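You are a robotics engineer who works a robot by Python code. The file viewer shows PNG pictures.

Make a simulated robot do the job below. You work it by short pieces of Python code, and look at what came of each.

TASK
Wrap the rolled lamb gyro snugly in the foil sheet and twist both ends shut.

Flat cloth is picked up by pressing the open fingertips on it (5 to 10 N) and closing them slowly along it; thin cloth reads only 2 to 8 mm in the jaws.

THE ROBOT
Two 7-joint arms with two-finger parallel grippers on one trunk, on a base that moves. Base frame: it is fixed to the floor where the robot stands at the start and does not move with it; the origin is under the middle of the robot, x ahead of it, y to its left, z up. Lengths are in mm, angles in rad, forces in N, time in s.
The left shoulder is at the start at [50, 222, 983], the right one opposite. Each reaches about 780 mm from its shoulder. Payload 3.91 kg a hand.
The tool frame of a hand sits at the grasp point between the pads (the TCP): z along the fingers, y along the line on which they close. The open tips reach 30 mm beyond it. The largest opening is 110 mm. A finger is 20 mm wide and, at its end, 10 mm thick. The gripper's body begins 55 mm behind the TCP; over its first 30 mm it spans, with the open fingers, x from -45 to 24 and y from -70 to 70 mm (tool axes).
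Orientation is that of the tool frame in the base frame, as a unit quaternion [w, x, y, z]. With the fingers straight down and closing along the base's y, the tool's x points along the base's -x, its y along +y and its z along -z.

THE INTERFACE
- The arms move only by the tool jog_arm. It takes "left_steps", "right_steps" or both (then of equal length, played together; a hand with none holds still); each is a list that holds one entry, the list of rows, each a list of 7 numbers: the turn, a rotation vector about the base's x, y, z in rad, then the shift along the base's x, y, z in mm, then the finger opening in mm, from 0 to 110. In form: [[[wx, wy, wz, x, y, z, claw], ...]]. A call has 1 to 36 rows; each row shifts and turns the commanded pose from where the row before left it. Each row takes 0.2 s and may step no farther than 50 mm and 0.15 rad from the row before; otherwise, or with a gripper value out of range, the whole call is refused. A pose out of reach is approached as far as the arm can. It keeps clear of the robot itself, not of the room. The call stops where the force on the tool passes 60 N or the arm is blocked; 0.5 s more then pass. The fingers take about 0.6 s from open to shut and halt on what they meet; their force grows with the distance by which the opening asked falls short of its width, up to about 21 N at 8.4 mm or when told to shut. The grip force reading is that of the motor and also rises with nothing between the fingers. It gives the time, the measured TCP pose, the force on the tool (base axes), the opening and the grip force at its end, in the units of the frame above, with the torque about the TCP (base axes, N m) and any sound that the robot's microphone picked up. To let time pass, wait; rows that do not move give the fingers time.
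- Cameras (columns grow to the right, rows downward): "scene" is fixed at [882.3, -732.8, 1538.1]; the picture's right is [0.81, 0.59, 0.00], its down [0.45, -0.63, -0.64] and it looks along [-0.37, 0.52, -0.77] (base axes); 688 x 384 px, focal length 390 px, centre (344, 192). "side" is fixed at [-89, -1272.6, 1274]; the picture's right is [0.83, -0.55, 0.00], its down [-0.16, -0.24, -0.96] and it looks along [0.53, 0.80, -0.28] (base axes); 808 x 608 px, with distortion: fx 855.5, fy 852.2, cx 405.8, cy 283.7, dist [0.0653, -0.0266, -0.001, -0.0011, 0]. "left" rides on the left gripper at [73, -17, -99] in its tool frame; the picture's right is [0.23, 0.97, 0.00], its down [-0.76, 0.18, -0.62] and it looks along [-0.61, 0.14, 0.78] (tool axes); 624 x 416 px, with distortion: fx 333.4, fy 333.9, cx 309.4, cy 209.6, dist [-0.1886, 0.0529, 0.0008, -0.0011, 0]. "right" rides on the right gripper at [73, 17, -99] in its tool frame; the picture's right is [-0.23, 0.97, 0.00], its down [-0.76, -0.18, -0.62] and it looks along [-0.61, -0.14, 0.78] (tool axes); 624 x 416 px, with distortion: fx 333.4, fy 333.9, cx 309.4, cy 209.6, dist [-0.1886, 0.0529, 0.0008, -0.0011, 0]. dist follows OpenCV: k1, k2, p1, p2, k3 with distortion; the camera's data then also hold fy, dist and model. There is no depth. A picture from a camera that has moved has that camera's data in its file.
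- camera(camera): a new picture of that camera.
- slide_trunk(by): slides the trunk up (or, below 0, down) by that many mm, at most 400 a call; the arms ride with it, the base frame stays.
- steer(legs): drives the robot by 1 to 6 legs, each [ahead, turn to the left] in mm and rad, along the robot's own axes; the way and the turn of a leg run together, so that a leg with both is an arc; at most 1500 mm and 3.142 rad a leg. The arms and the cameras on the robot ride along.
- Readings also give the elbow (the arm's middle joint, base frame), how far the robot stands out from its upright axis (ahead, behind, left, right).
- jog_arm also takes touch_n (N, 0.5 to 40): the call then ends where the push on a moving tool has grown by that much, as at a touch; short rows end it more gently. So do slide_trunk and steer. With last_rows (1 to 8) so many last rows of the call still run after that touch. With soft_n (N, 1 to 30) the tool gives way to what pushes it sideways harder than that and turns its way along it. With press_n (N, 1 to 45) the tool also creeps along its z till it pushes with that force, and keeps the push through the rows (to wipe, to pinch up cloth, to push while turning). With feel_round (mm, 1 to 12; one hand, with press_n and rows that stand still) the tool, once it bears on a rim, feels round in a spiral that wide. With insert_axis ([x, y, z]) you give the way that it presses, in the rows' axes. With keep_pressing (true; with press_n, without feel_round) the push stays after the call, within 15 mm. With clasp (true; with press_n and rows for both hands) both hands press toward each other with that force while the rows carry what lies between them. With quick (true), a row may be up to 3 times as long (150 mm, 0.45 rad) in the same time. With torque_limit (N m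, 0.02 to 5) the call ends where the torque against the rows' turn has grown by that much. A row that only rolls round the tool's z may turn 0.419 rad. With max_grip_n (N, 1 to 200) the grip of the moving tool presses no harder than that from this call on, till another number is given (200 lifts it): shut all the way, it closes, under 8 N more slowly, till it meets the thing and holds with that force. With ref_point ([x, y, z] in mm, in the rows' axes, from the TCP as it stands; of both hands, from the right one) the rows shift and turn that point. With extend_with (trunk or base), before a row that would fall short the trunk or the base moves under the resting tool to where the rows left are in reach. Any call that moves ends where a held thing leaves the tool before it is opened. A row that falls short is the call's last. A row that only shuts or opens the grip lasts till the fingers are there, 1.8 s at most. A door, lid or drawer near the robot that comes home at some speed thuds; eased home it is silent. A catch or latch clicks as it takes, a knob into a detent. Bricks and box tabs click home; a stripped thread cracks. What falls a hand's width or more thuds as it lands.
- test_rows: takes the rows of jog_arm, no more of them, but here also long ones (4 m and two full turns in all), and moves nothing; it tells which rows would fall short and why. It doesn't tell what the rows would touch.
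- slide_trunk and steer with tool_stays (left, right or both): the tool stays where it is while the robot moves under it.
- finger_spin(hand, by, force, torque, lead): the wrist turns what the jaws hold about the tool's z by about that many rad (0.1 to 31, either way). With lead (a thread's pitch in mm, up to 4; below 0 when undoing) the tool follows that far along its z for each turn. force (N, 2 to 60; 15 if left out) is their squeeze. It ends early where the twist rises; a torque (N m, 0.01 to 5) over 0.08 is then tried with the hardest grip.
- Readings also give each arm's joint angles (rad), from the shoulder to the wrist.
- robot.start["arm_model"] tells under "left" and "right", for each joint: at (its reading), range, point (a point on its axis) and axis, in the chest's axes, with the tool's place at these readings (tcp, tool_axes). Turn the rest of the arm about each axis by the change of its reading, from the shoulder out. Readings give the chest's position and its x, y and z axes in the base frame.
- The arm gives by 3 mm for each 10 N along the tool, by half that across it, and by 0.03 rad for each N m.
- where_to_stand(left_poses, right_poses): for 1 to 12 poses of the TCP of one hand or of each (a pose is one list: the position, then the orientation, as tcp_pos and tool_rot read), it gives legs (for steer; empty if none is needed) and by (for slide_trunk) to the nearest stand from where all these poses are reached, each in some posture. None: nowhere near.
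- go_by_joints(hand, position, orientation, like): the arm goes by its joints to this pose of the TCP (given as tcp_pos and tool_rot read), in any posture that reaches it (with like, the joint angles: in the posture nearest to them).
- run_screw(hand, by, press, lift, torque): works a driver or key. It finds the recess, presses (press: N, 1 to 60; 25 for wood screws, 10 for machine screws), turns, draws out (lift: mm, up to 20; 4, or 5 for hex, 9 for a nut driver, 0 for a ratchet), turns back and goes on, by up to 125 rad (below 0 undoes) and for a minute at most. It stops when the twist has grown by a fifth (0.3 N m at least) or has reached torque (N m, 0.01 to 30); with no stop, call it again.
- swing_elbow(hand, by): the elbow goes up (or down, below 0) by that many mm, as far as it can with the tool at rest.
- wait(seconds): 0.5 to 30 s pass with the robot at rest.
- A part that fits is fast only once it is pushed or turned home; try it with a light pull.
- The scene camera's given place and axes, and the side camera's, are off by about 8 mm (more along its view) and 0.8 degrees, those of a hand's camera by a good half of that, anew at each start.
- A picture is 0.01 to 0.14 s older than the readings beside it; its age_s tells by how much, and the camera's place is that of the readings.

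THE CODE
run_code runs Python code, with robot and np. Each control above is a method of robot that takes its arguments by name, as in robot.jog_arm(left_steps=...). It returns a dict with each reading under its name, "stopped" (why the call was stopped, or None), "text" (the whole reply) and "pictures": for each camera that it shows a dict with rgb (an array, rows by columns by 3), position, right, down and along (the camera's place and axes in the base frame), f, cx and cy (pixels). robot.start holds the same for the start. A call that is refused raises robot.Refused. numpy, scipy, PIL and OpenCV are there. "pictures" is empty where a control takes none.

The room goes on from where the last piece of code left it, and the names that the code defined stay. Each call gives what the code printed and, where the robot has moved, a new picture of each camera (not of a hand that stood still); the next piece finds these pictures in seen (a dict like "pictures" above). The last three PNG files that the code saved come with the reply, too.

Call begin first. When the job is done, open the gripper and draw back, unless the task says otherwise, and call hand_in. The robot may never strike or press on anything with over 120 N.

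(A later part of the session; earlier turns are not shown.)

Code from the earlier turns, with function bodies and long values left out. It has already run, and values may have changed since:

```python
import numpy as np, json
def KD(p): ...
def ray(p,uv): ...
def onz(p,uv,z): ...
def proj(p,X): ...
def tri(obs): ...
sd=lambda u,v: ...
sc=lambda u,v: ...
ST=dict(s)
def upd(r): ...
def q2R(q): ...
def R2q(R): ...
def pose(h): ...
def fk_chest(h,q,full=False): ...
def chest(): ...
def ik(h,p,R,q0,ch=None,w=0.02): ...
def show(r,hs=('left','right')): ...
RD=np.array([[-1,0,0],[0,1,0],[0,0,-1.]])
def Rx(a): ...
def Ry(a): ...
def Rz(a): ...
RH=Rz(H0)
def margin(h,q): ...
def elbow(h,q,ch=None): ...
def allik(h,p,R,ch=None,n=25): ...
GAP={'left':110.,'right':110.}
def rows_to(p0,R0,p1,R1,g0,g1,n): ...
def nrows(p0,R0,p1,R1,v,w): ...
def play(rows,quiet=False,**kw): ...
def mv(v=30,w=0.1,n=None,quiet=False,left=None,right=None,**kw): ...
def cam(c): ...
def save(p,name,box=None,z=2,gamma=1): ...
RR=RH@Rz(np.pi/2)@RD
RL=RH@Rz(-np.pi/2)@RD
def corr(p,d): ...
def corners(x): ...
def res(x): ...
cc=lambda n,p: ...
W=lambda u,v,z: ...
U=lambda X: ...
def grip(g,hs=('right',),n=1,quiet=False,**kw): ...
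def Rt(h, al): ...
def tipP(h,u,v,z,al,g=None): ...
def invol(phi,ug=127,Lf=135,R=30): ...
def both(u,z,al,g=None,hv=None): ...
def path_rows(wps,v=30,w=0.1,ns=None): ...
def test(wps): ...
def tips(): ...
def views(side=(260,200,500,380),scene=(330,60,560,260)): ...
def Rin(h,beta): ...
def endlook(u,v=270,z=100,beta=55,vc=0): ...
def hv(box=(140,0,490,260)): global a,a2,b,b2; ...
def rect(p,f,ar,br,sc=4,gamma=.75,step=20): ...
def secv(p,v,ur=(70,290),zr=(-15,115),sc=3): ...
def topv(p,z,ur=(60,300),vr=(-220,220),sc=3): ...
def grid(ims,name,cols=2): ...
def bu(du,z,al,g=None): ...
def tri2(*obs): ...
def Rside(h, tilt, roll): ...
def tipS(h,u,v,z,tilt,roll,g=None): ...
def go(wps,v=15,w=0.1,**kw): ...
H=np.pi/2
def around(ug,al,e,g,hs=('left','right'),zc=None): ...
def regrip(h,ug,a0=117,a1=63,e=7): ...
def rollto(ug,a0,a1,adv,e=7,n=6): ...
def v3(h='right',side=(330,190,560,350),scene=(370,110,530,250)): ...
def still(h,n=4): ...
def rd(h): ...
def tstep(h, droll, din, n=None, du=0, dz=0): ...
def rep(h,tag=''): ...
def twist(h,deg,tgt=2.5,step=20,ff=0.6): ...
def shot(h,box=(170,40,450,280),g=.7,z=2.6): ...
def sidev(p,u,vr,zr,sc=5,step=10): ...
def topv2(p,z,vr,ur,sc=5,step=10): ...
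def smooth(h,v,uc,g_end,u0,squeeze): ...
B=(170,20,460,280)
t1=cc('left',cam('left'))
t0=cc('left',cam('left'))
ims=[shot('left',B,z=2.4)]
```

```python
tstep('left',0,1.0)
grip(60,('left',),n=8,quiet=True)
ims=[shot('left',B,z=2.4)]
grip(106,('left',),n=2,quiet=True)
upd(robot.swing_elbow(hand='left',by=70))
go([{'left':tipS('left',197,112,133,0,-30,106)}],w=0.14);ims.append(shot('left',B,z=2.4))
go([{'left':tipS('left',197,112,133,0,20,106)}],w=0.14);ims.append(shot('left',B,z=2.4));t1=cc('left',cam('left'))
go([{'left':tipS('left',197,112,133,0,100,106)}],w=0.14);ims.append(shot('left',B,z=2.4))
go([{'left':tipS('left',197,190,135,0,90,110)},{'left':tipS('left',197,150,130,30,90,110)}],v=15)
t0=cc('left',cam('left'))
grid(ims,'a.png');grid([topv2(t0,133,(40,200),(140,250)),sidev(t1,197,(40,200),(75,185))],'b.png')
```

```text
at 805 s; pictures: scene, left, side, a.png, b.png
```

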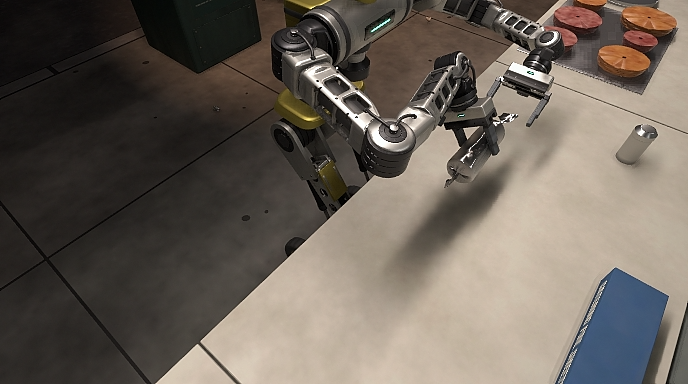

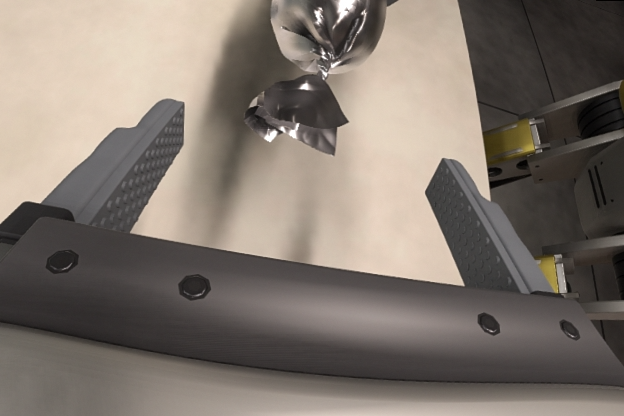

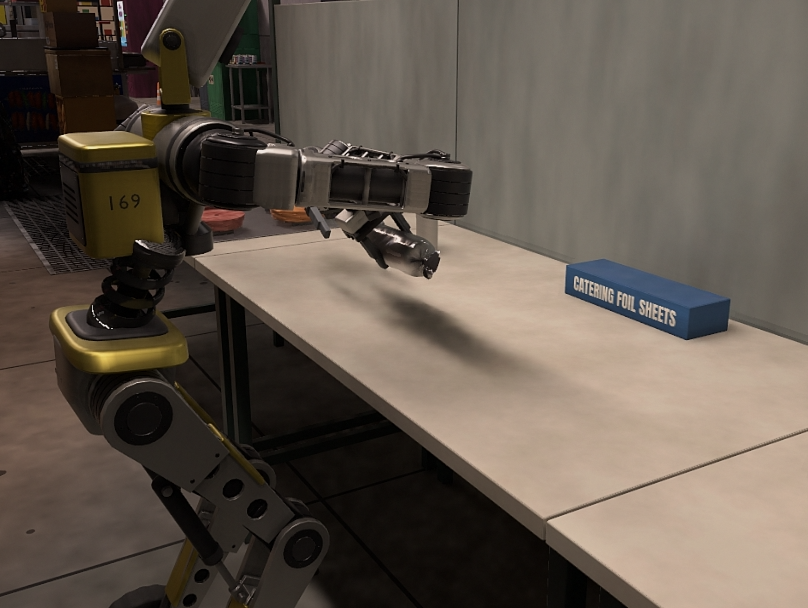

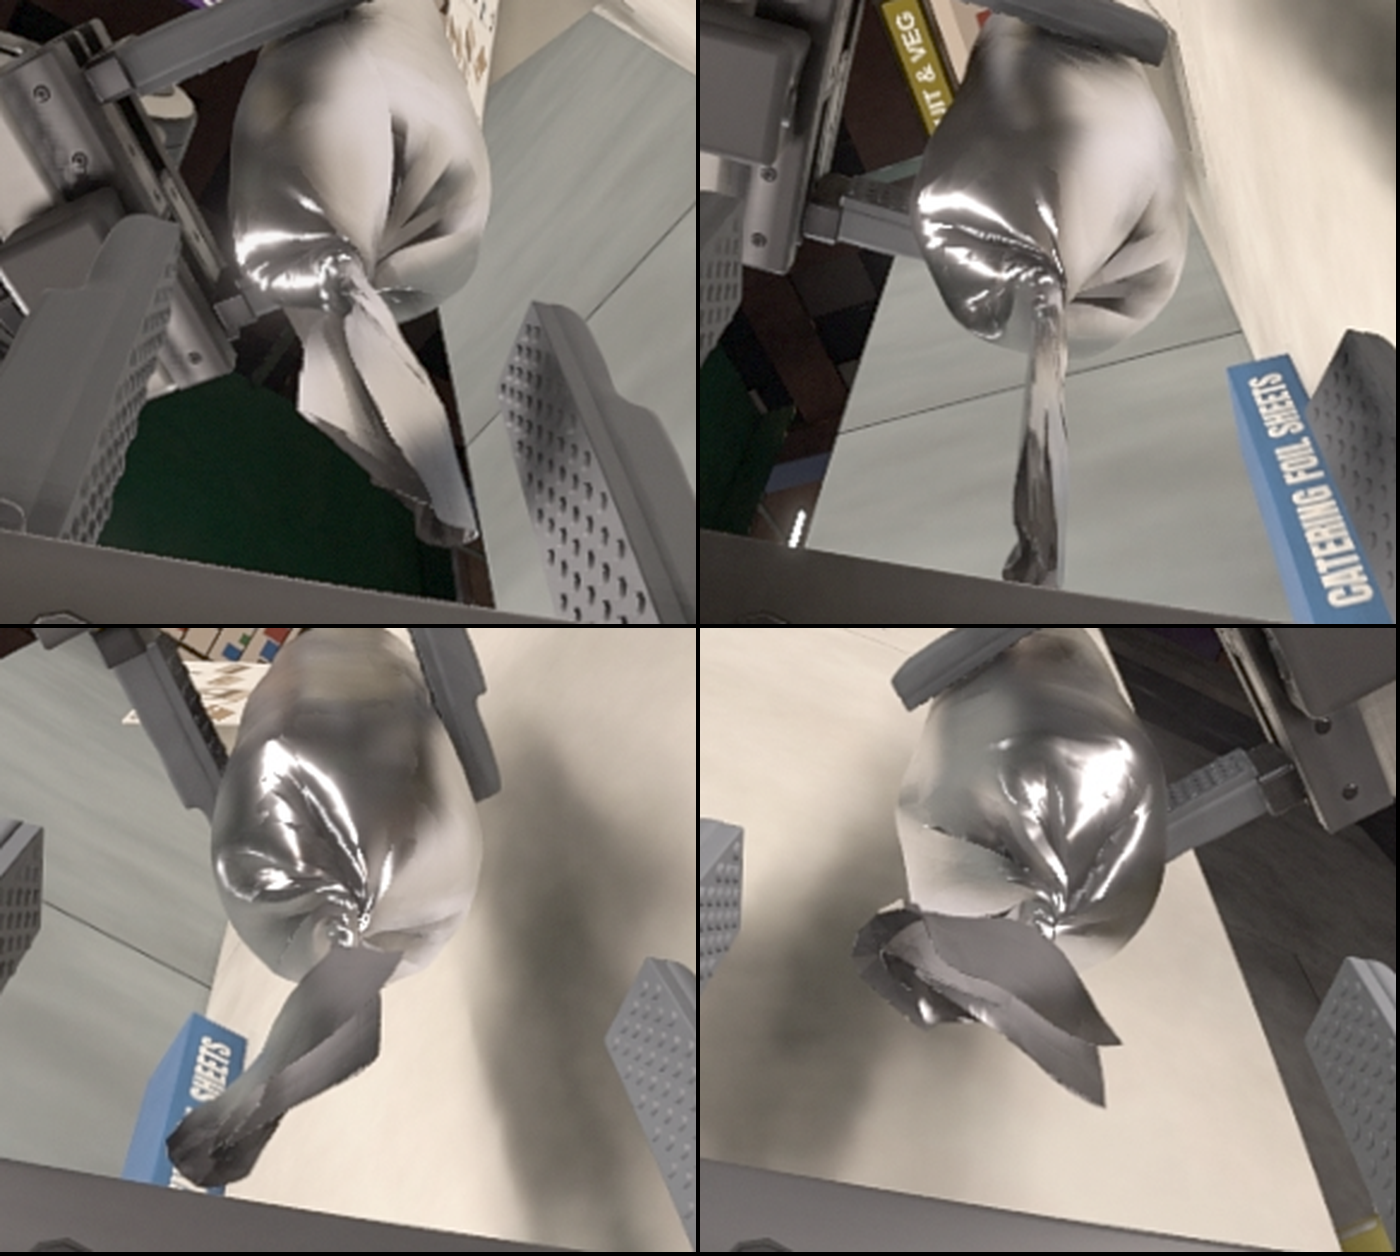

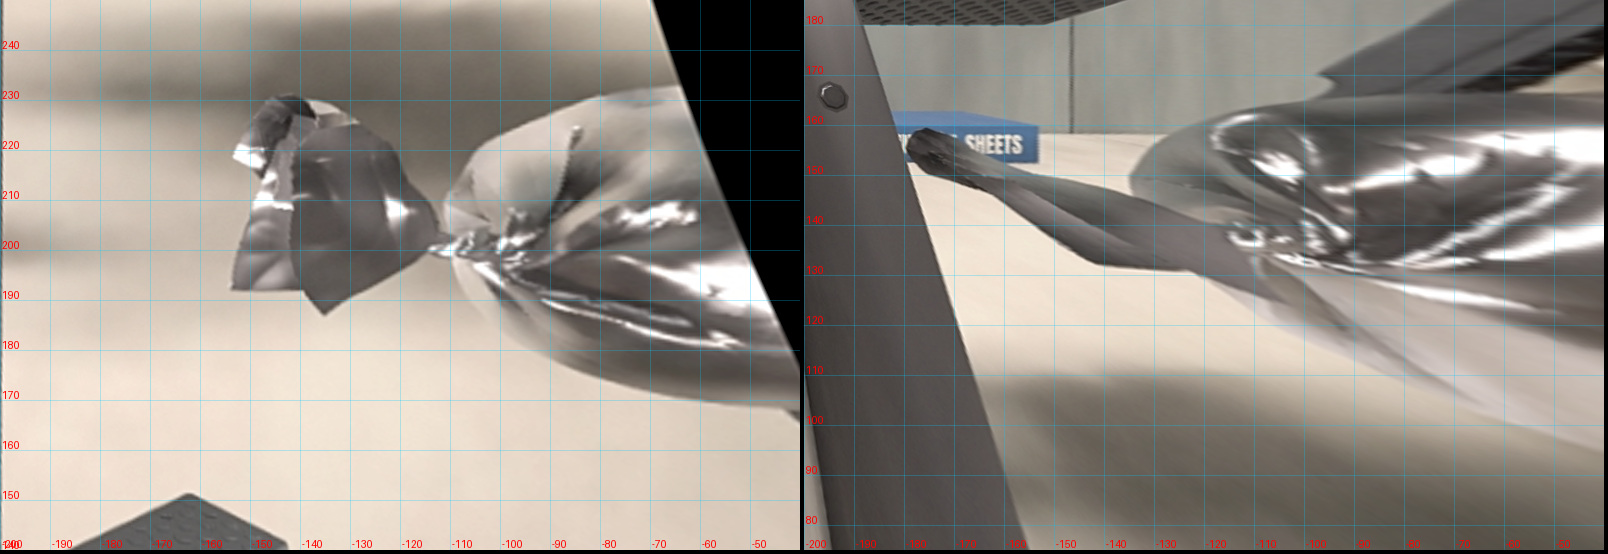

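```python
go([{'left':tipS('left',197,230,170,35,90,110)},{'left':tipS('left',197,260,190,35,0,110)},{'left':(W(180,250,200),Rin('left',20),110)}],v=20,w=0.14)
go([around(190,72,21,0,('right',),zc=95),around(180,90,21,0,('right',),zc=55)],v=5,w=0.04)
go([around(180,90,21,0,('right',),zc=39)],v=3)
for i in range(9):
    play({'right':[[0,0,0,0,0,-0.75,0]]*2+[[0,0,0,0,0,0,0]]*3},quiet=True)
    z=U(pose('right')[0])[2]-30;print(round(z,1),ST['right_force'],ST['right_torque'])
    if ST['right_force'][2]>0.3 or z<8: break
GAP['right']=62;grip(90,('right',),n=7,quiet=True)
go([{'right':tipP('right',180,0,90,H,100)},{'right':(W(180,-130,230),RR,110),}],v=12)
go([{'left':(W(180,135,230),RL,110)}],v=20)
a0=cc('left',cam('left'));b0=cc('right',cam('right'))
grid([topv2(a0,31,(-170,180),(120,240),sc=4,step=20),topv2(b0,31,(-170,180),(120,240),sc=4,step=20)],'a.png',1)
save(cam('side'),'b.png',(300,230,480,360),7,.8)
```

```text
15.4 [-0.5, 0.9, -2.0] [-0.01, 0.01, -0.01]
15.3 [0.6, -0.2, -1.7] [-0.04, 0.03, 0.04]
13.3 [-0.6, 0.2, -2.1] [-0.03, -0.01, -0.02]
13.0 [-0.6, -0.4, -2.4] [-0.05, 0.04, -0.01]
12.5 [-0.2, -0.7, 2.3] [-0.08, 0.03, 0.02]
at 831 s; pictures: scene, right, left, side, a.png, b.png
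```

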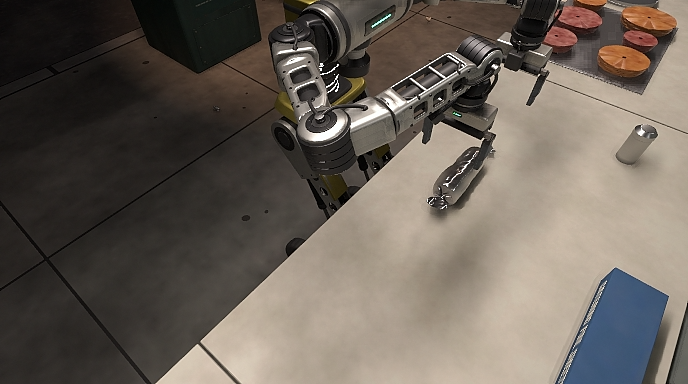

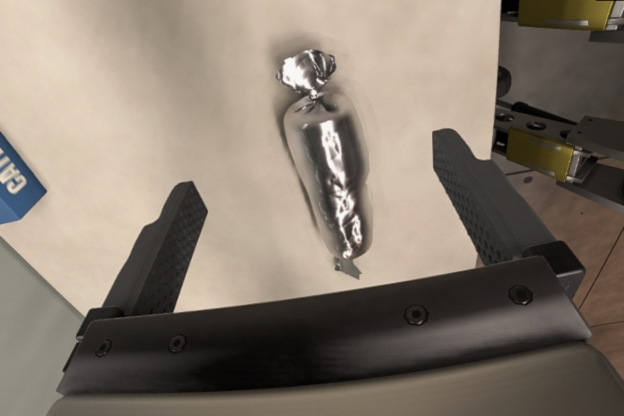

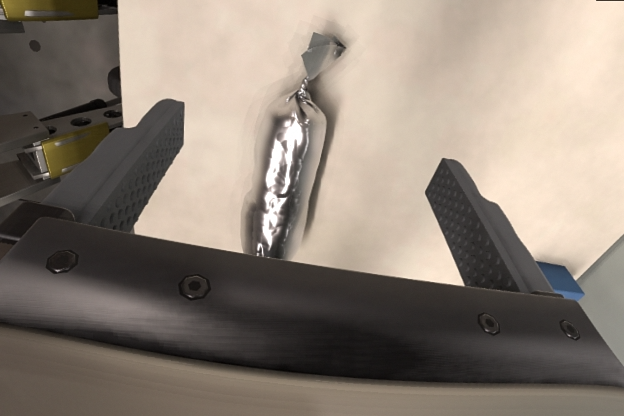

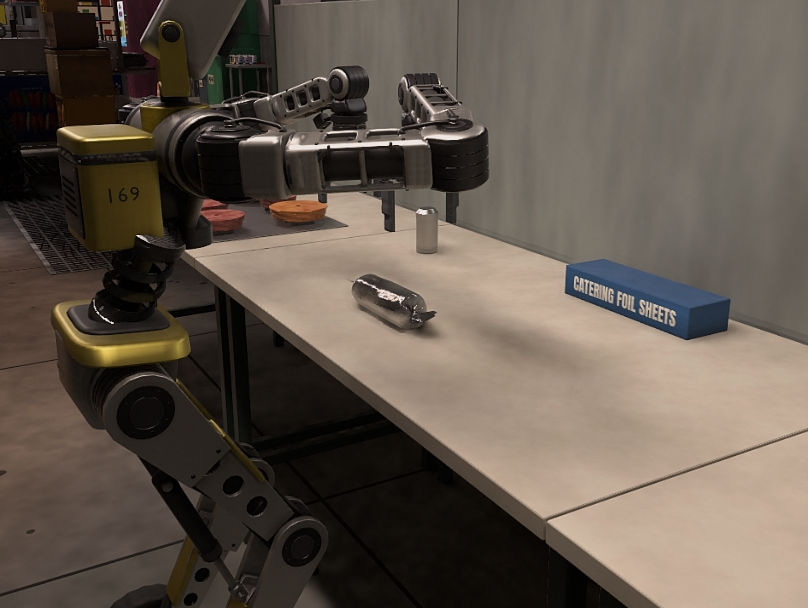

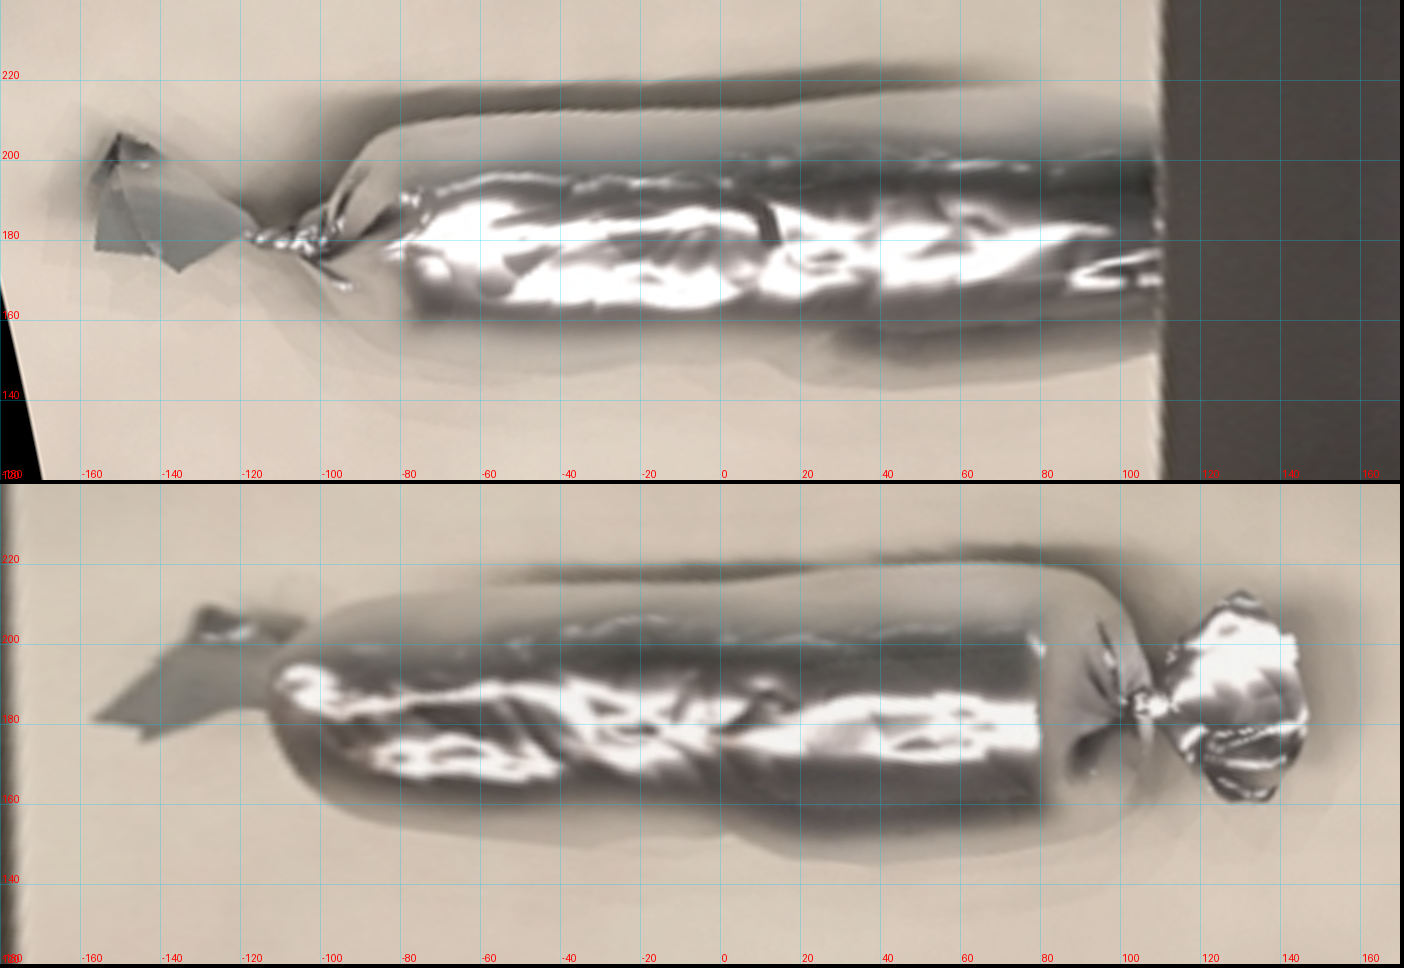

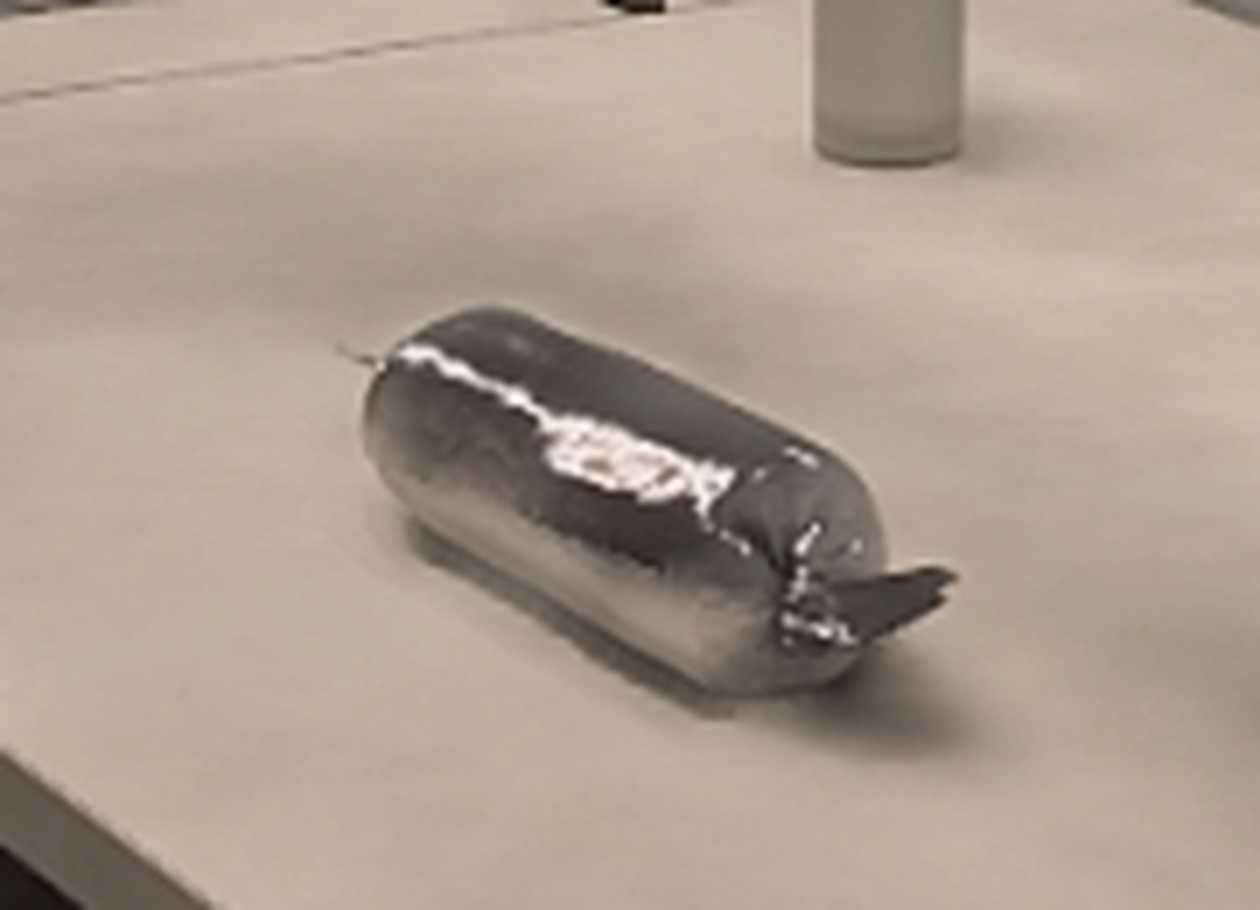

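```python
go([{h:(W(182,sg*230,180),Rin(h,20),110) for h,sg in(('left',1),('right',-1))},{h:(W(184,sg*250,72),Rin(h,66),110) for h,sg in(('left',1),('right',-1))}],v=20)
a2=cc('left',cam('left'));b2=cc('right',cam('right'))
grid([secv(a2,40,sc=6,ur=(125,240),zr=(-15,85)),secv(b2,-50,sc=6,ur=(125,240),zr=(-15,85))],'a.png')
go([{h:(W(170,sg*250,190),Rin(h,15),110) for h,sg in(('left',1),('right',-1))}],v=20)
show(robot.steer(legs=[[-130,0]]),());print(U(ST['chest position']))
Rf=RH@Ry(-np.radians(50))@RD
print(np.round(RH.T@Rf,2))
wp=[{'right':(W(50,-120,170),RH@Ry(-np.radians(20))@RD,110)},{'right':(W(70,-15,75),Rf,110)}]
test(wp)
```

```text
t 838.0 stopped None
[-351.7   -1.6  331.9]
[[-0.64 -0.    0.77]
 [ 0.    1.   -0.  ]
 [-0.77  0.   -0.64]]
every row is in reach
at 838 s; pictures: scene, right, left, side, a.png
```

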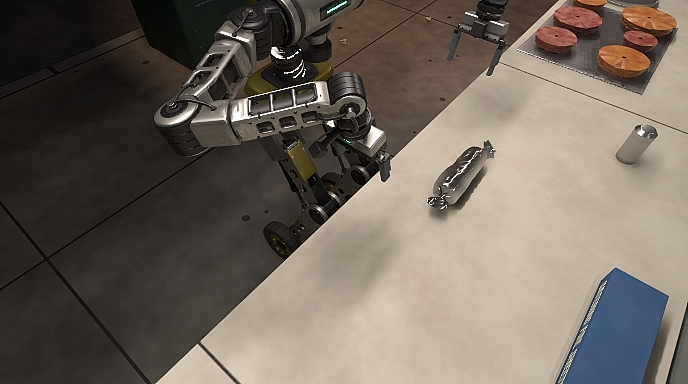

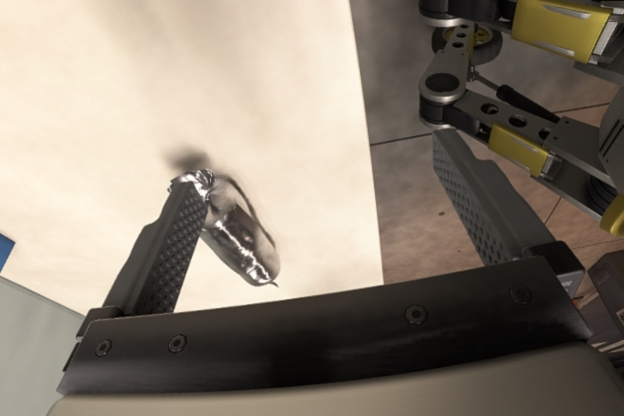

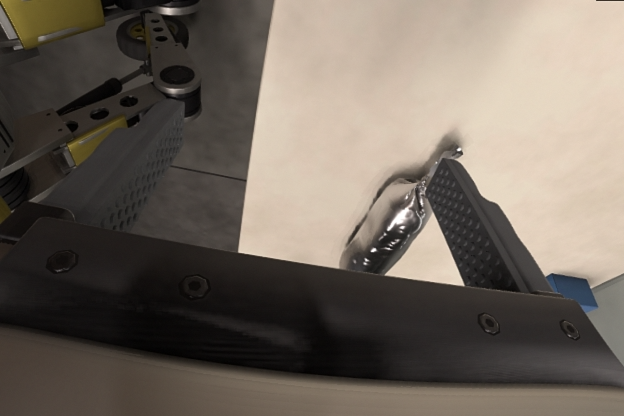

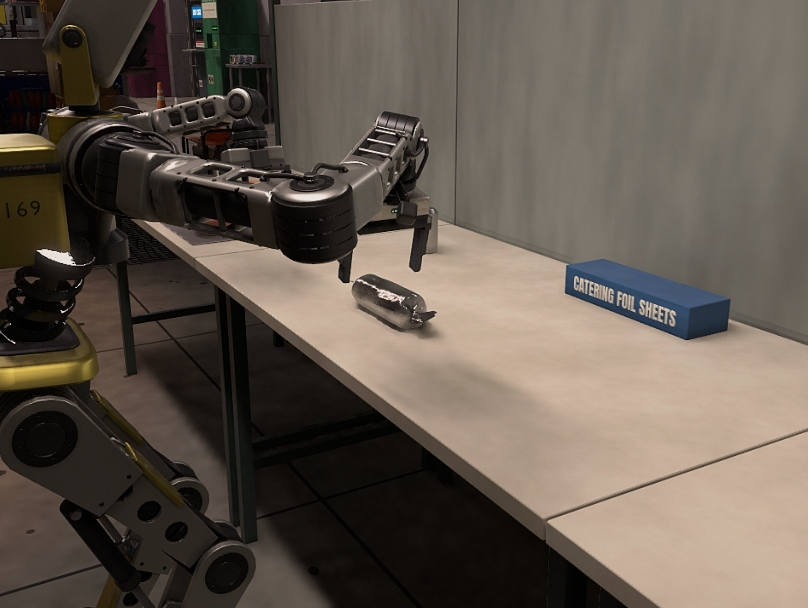

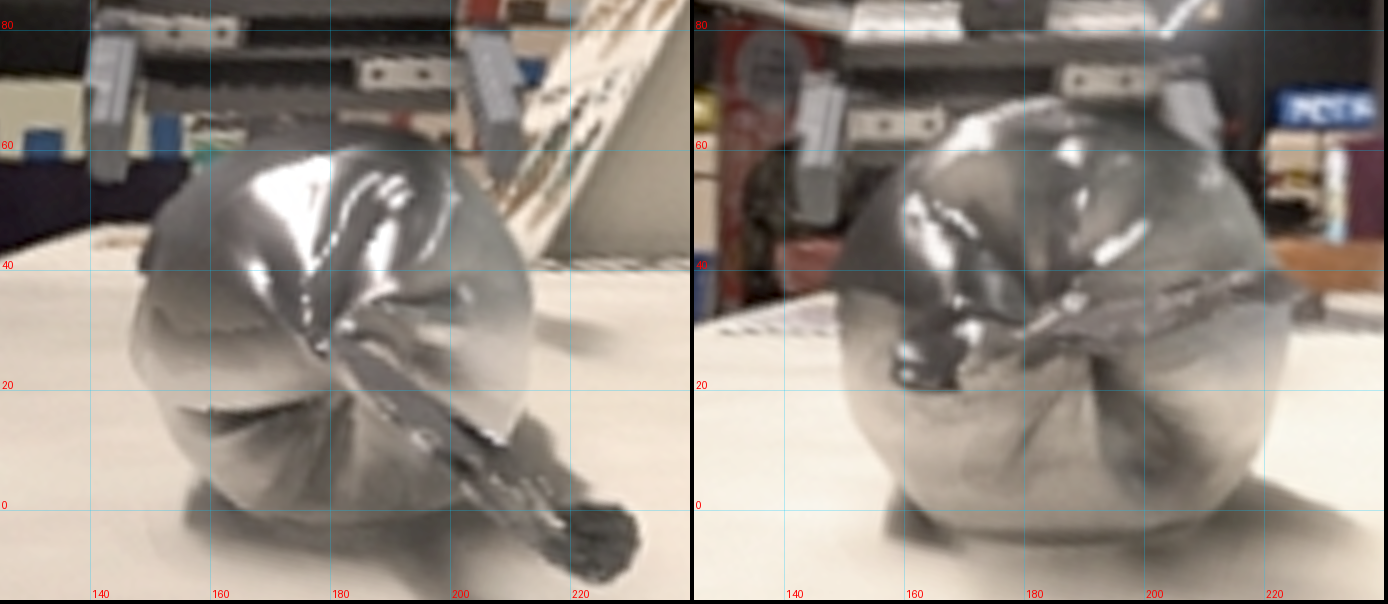

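```python
r=robot.wait(seconds=10)
print(r['text'][:1500])
from PIL import Image
ims=[]
for c in ['scene','side','left','right']:
    p=robot.camera(camera=c)['pictures'][c]
    ims.append(p['rgb'])
Image.fromarray(ims[0]).resize((1376,768),Image.LANCZOS).save('a_scene.png')
Image.fromarray(ims[1]).save('a_side.png')
Image.fromarray(np.hstack([ims[2],ims[3]])).save('a_hands.png')
```

```text
time: 848.0
left_tcp_pos: [586.7, 272.0, 952.3]
left_tool_rot: [0.088, 0.718, 0.684, -0.094]
left_force: [-0.5, 0.6, 0.3]
left_mean force: [0.07, -0.01, 0.02]
left_torque: [0.03, -0.02, 0.02]
left_finger_gap: 109.0
left_grip_force: 0.1
left_joint angles: [1.307, 1.141, -1.107, 1.993, 1.737, -1.628, -0.719]
left_elbow: [397.3, 522.8, 1064.2]
right_tcp_pos: [559.2, -229.4, 948.7]
right_tool_rot: [0.097, -0.678, 0.723, 0.089]
right_force: [0.4, 0.0, 0.3]
right_mean force: [-0.02, -0.03, 0.03]
right_torque: [0.04, 0.01, 0.03]
right_finger_gap: 109.8
right_grip_force: 0.1
right_joint angles: [1.379, 1.196, -1.204, 2.0, 1.765, -1.576, -0.744]
right_elbow: [337.8, -455.3, 1078.4]
trunk travel left (down, up): [-334.0, 148.0]
robot x, y, heading: [181.4, 46.3, -0.045]
stands out: [461.0, 293.0, 554.0, 560.0]
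chest position: [183.6, 43.8, 1092.2]
chest axes: [[0.9988, -0.0493, 0.0], [0.0493, 0.9988, 0.0], [0.0, 0.0, 1.0]]
at 848 s; pictures: scene, side, a_scene.png, a_side.png, a_hands.png
```

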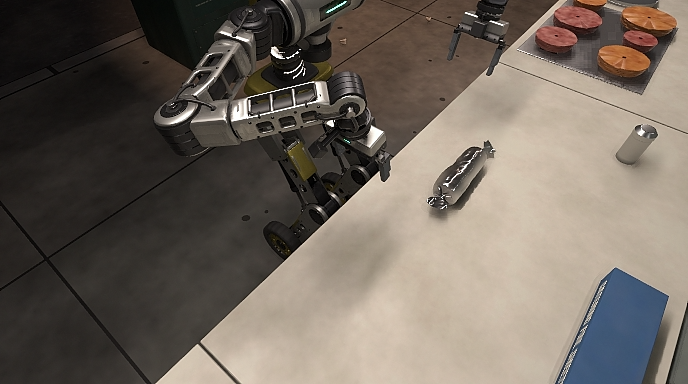

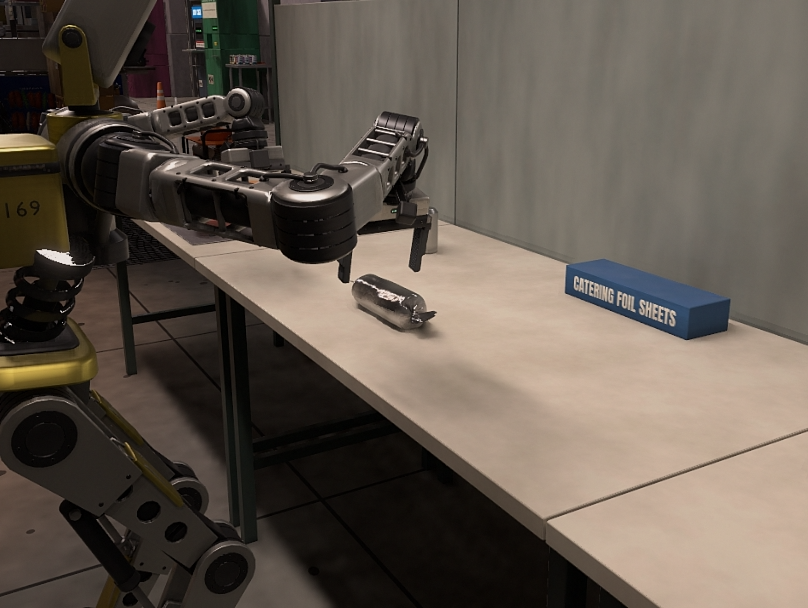

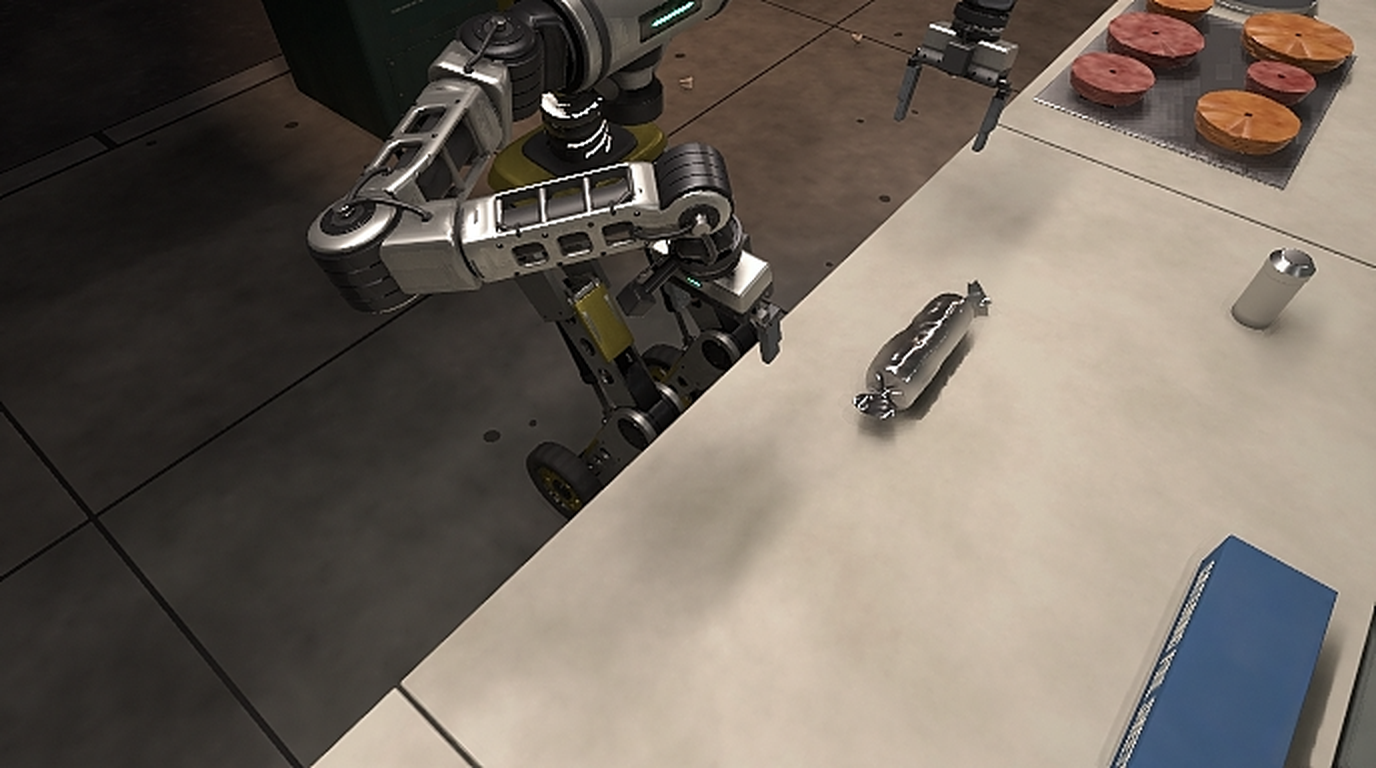

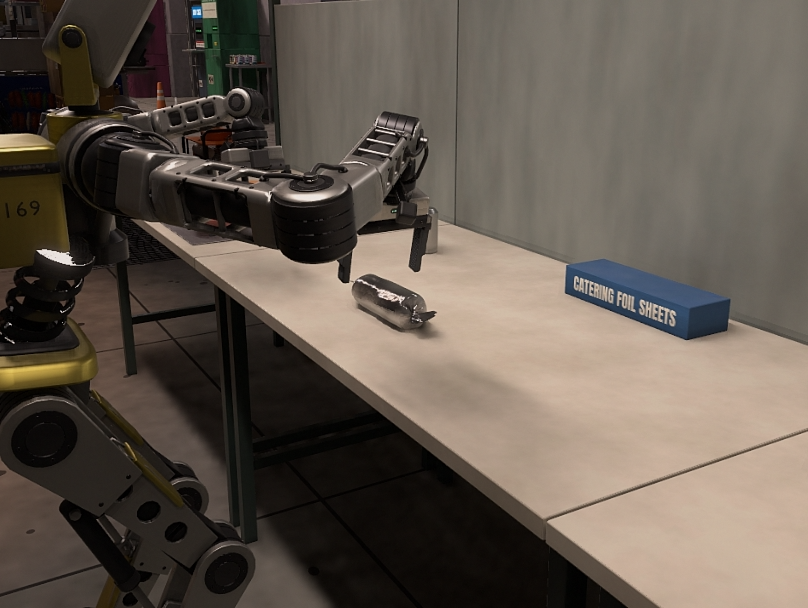

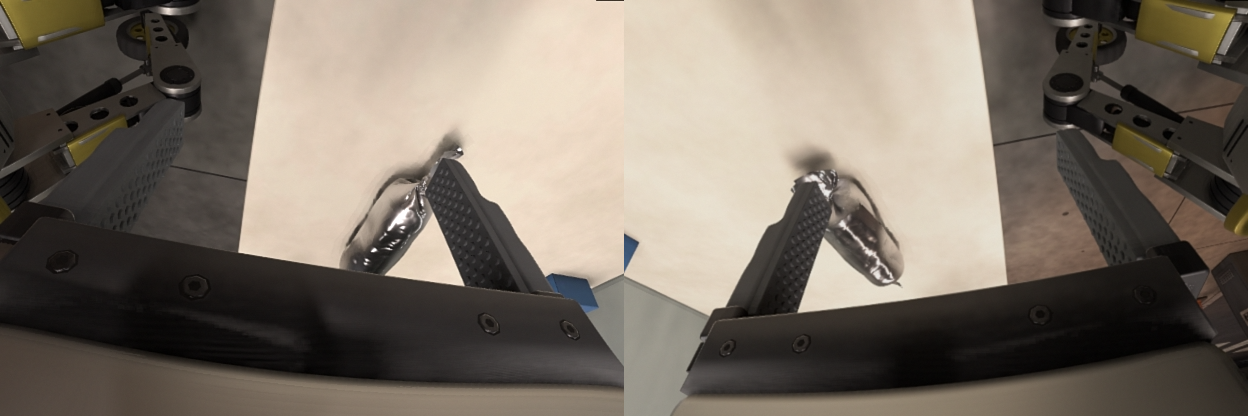

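```python
for w_ in wp:
    for h,(p_,R_,g_) in w_.items(): print(h,np.round(U(p_)),np.round(R_,2).tolist(),g_)
print(test(wp))
r=go(wp)
print(r['stopped'] if r else None)
p=cam('right')
save(p,'a.png',None,2,0.8)
print(U(p['position']))
```

```text
right [  50. -120.  170.] [[-0.94, 0.06, 0.34], [0.05, 1.0, -0.02], [-0.34, 0.0, -0.94]] 110
right [ 70. -15.  75.] [[-0.64, 0.06, 0.76], [0.04, 1.0, -0.04], [-0.77, 0.0, -0.64]] 110
every row is in reach
None
None
[-52.7   2.   82.3]
at 854 s; pictures: scene, right, side, a.png
```

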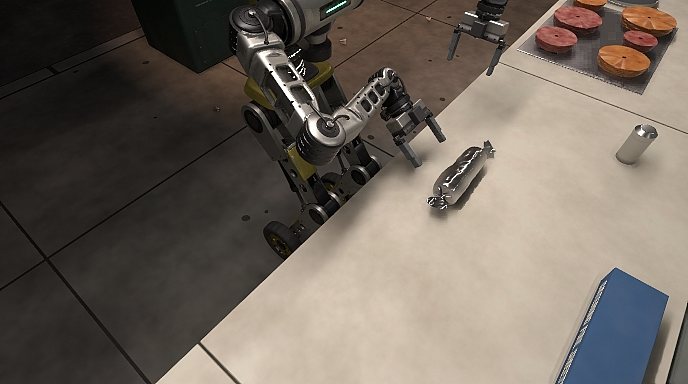

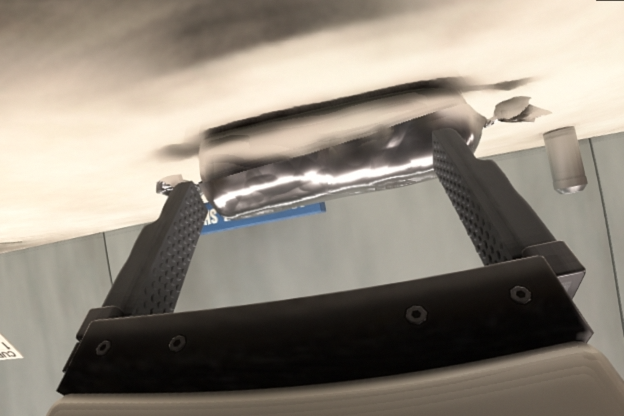

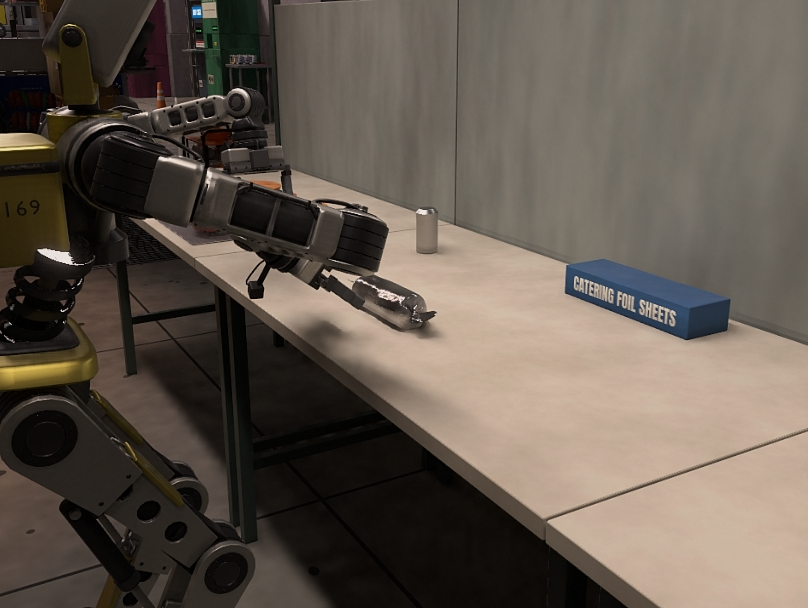

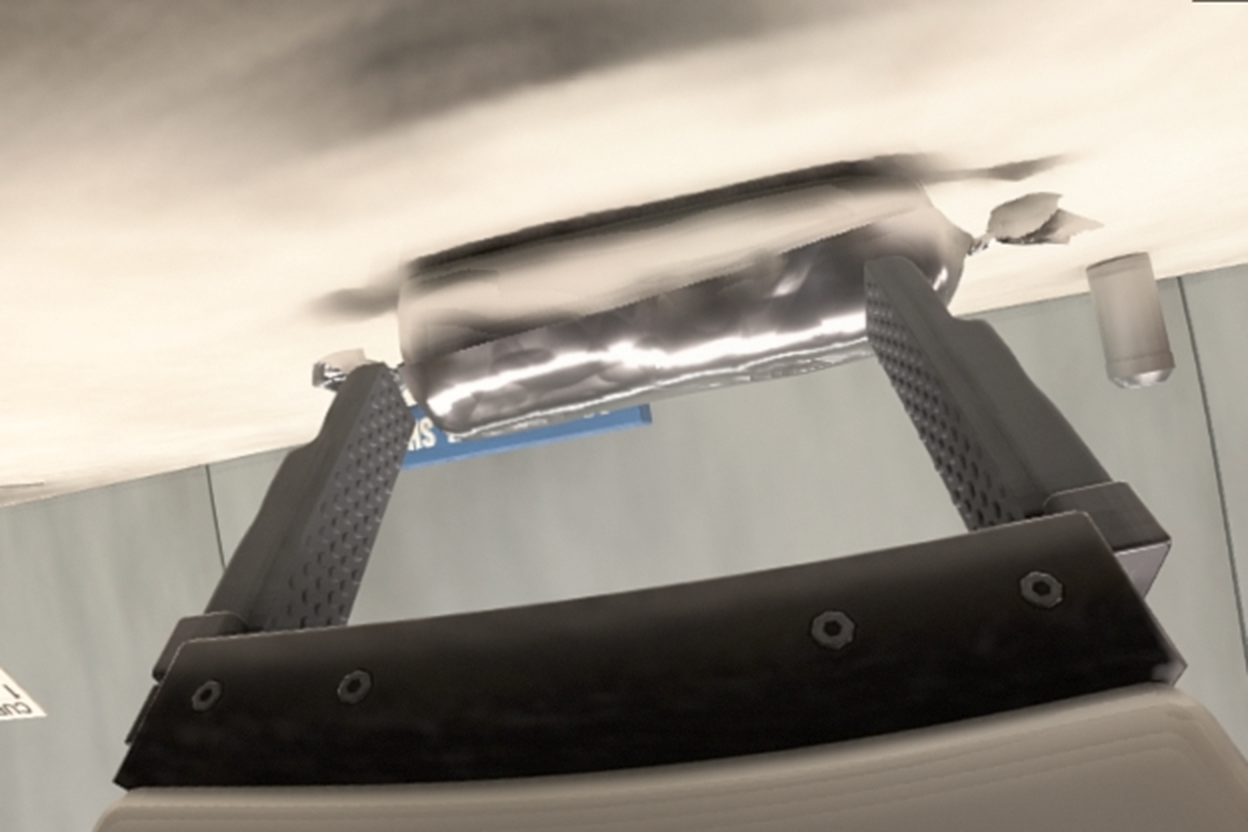

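```python
pc=cc('right',p)
im=sidev(pc,155,(-160,170),(-15,85),sc=4)
print(type(im))
(im if hasattr(im,'save') else Image.fromarray(im)).save('a.png')
a=(255*(p['rgb']/255.)**0.8).astype(np.uint8)
Image.fromarray(a).rotate(180-11,Image.BICUBIC,center=(345,150)).crop((120,70,560,240)).resize((1540,595),Image.LANCZOS).save('b.png')
```

```text
<class 'PIL.Image.Image'>
at 854 s; pictures: a.png, b.png
```

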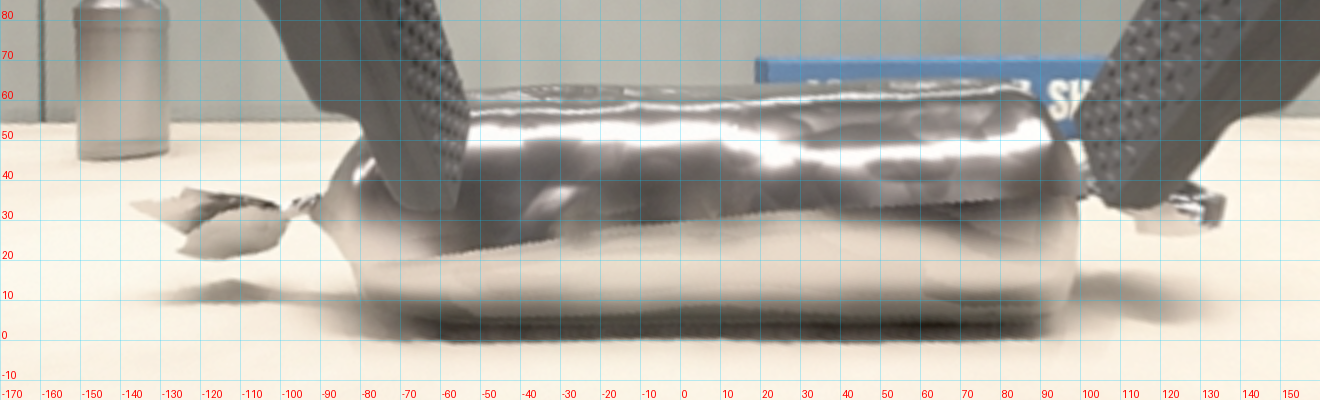

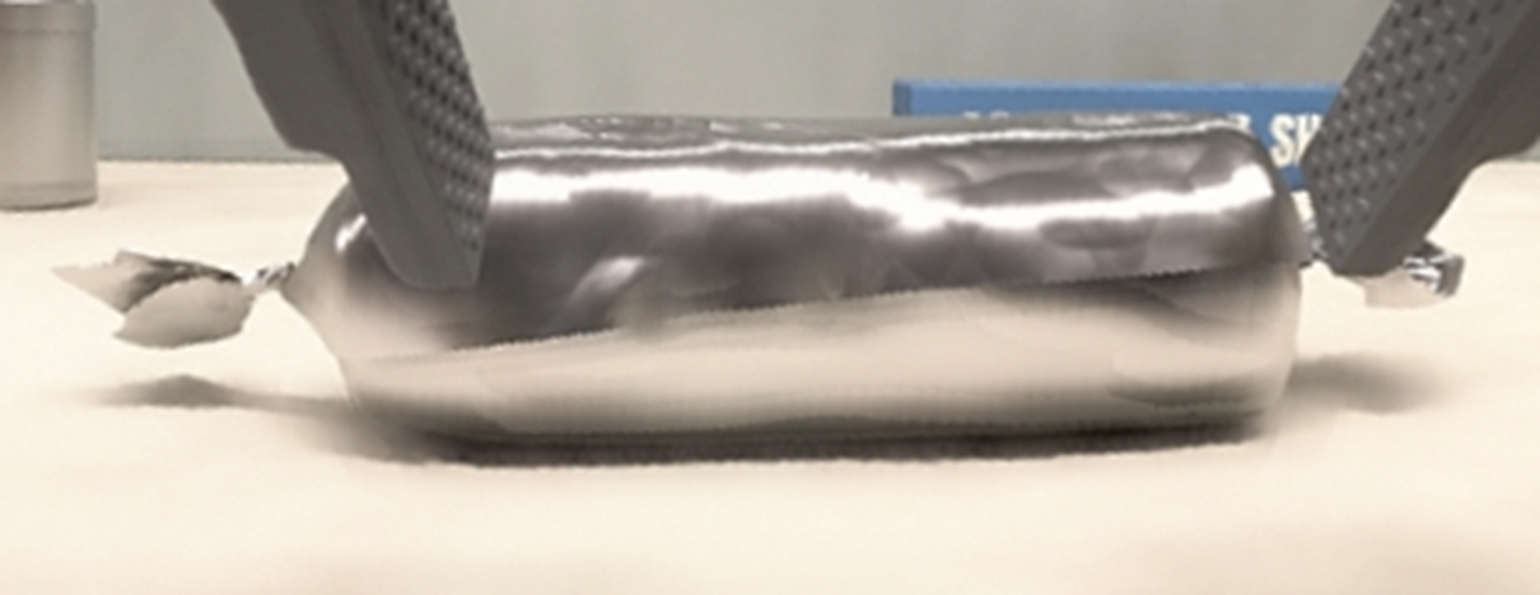

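```python
go([wp[0],{'right':tipP('right',40,-240,170,H,110)}])
r=robot.steer(legs=[[125,0]]);upd(r)
print(r['stopped'])
for h in ('left','right'): print(h,np.round(U(pose(h)[0])))
print(np.round(U(np.array(r['chest position']))) if 'chest position' in r else list(r.keys()))
```

```text
None
left [160. 249. 192.]
right [ 165. -240.  201.]
[-228.    1.  329.]
at 861 s; pictures: scene, right, left, side
```

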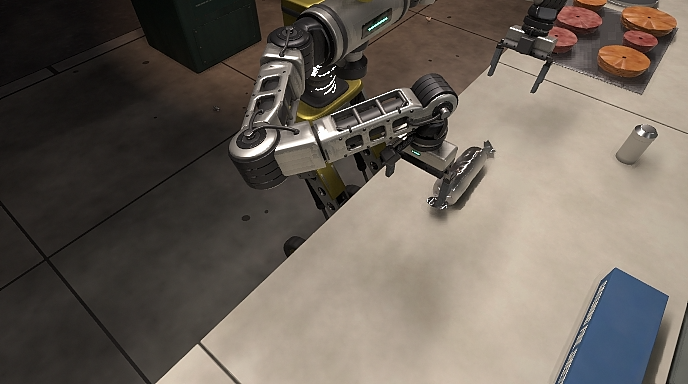

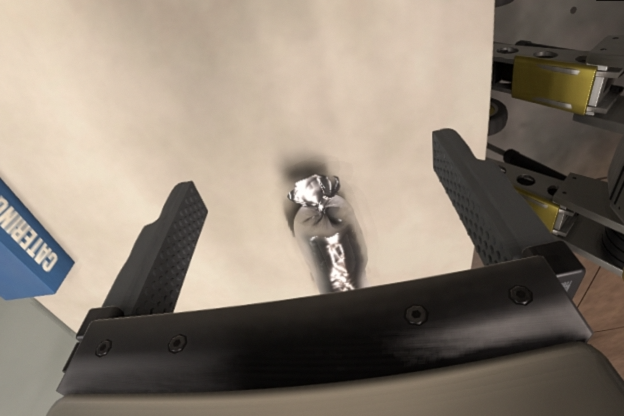

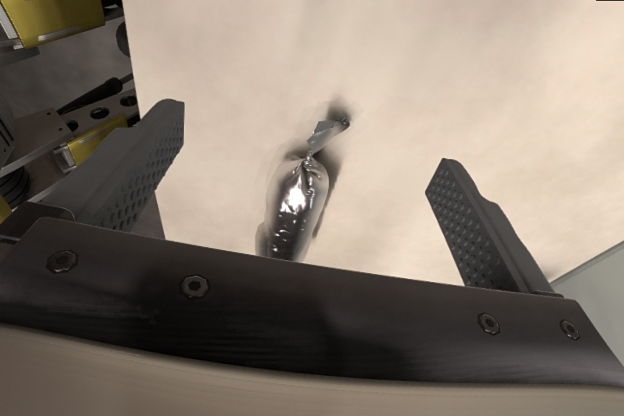

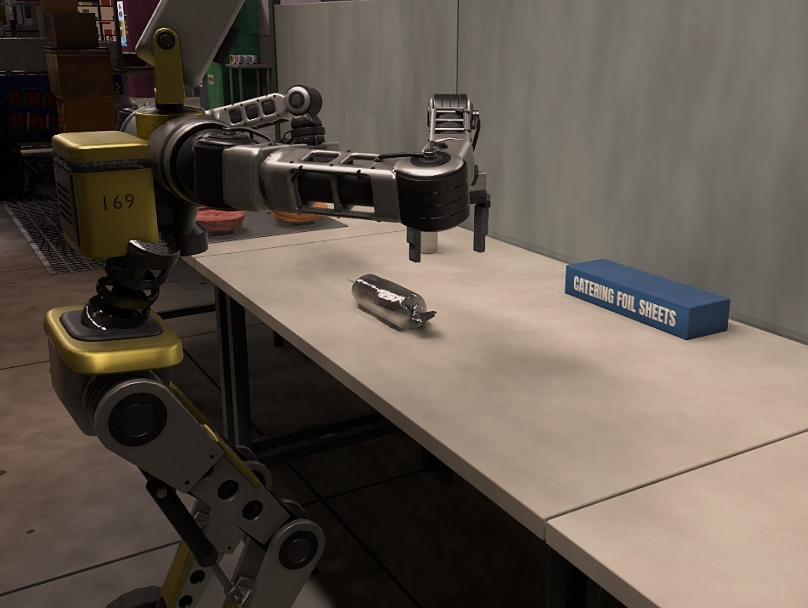

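```python
def refview(tag):
    go([{'right':tipS('right',172,-60,125,70,0,110) if False else tipP('right',175,-75,105,H,110)}])
    p=cam('right');pc=cc('right',p)
    return p,topv2(pc,32,(-160,110),(125,235),sc=5)
p0,t0=refview('0')
t0.save('a.png');save(p0,'b.png',(200,20,460,300),3.5,0.8)
print(np.round(U(p0['position'])))
```

```text
[ 157. -147.  232.]
at 865 s; pictures: scene, right, side, a.png, b.png
```

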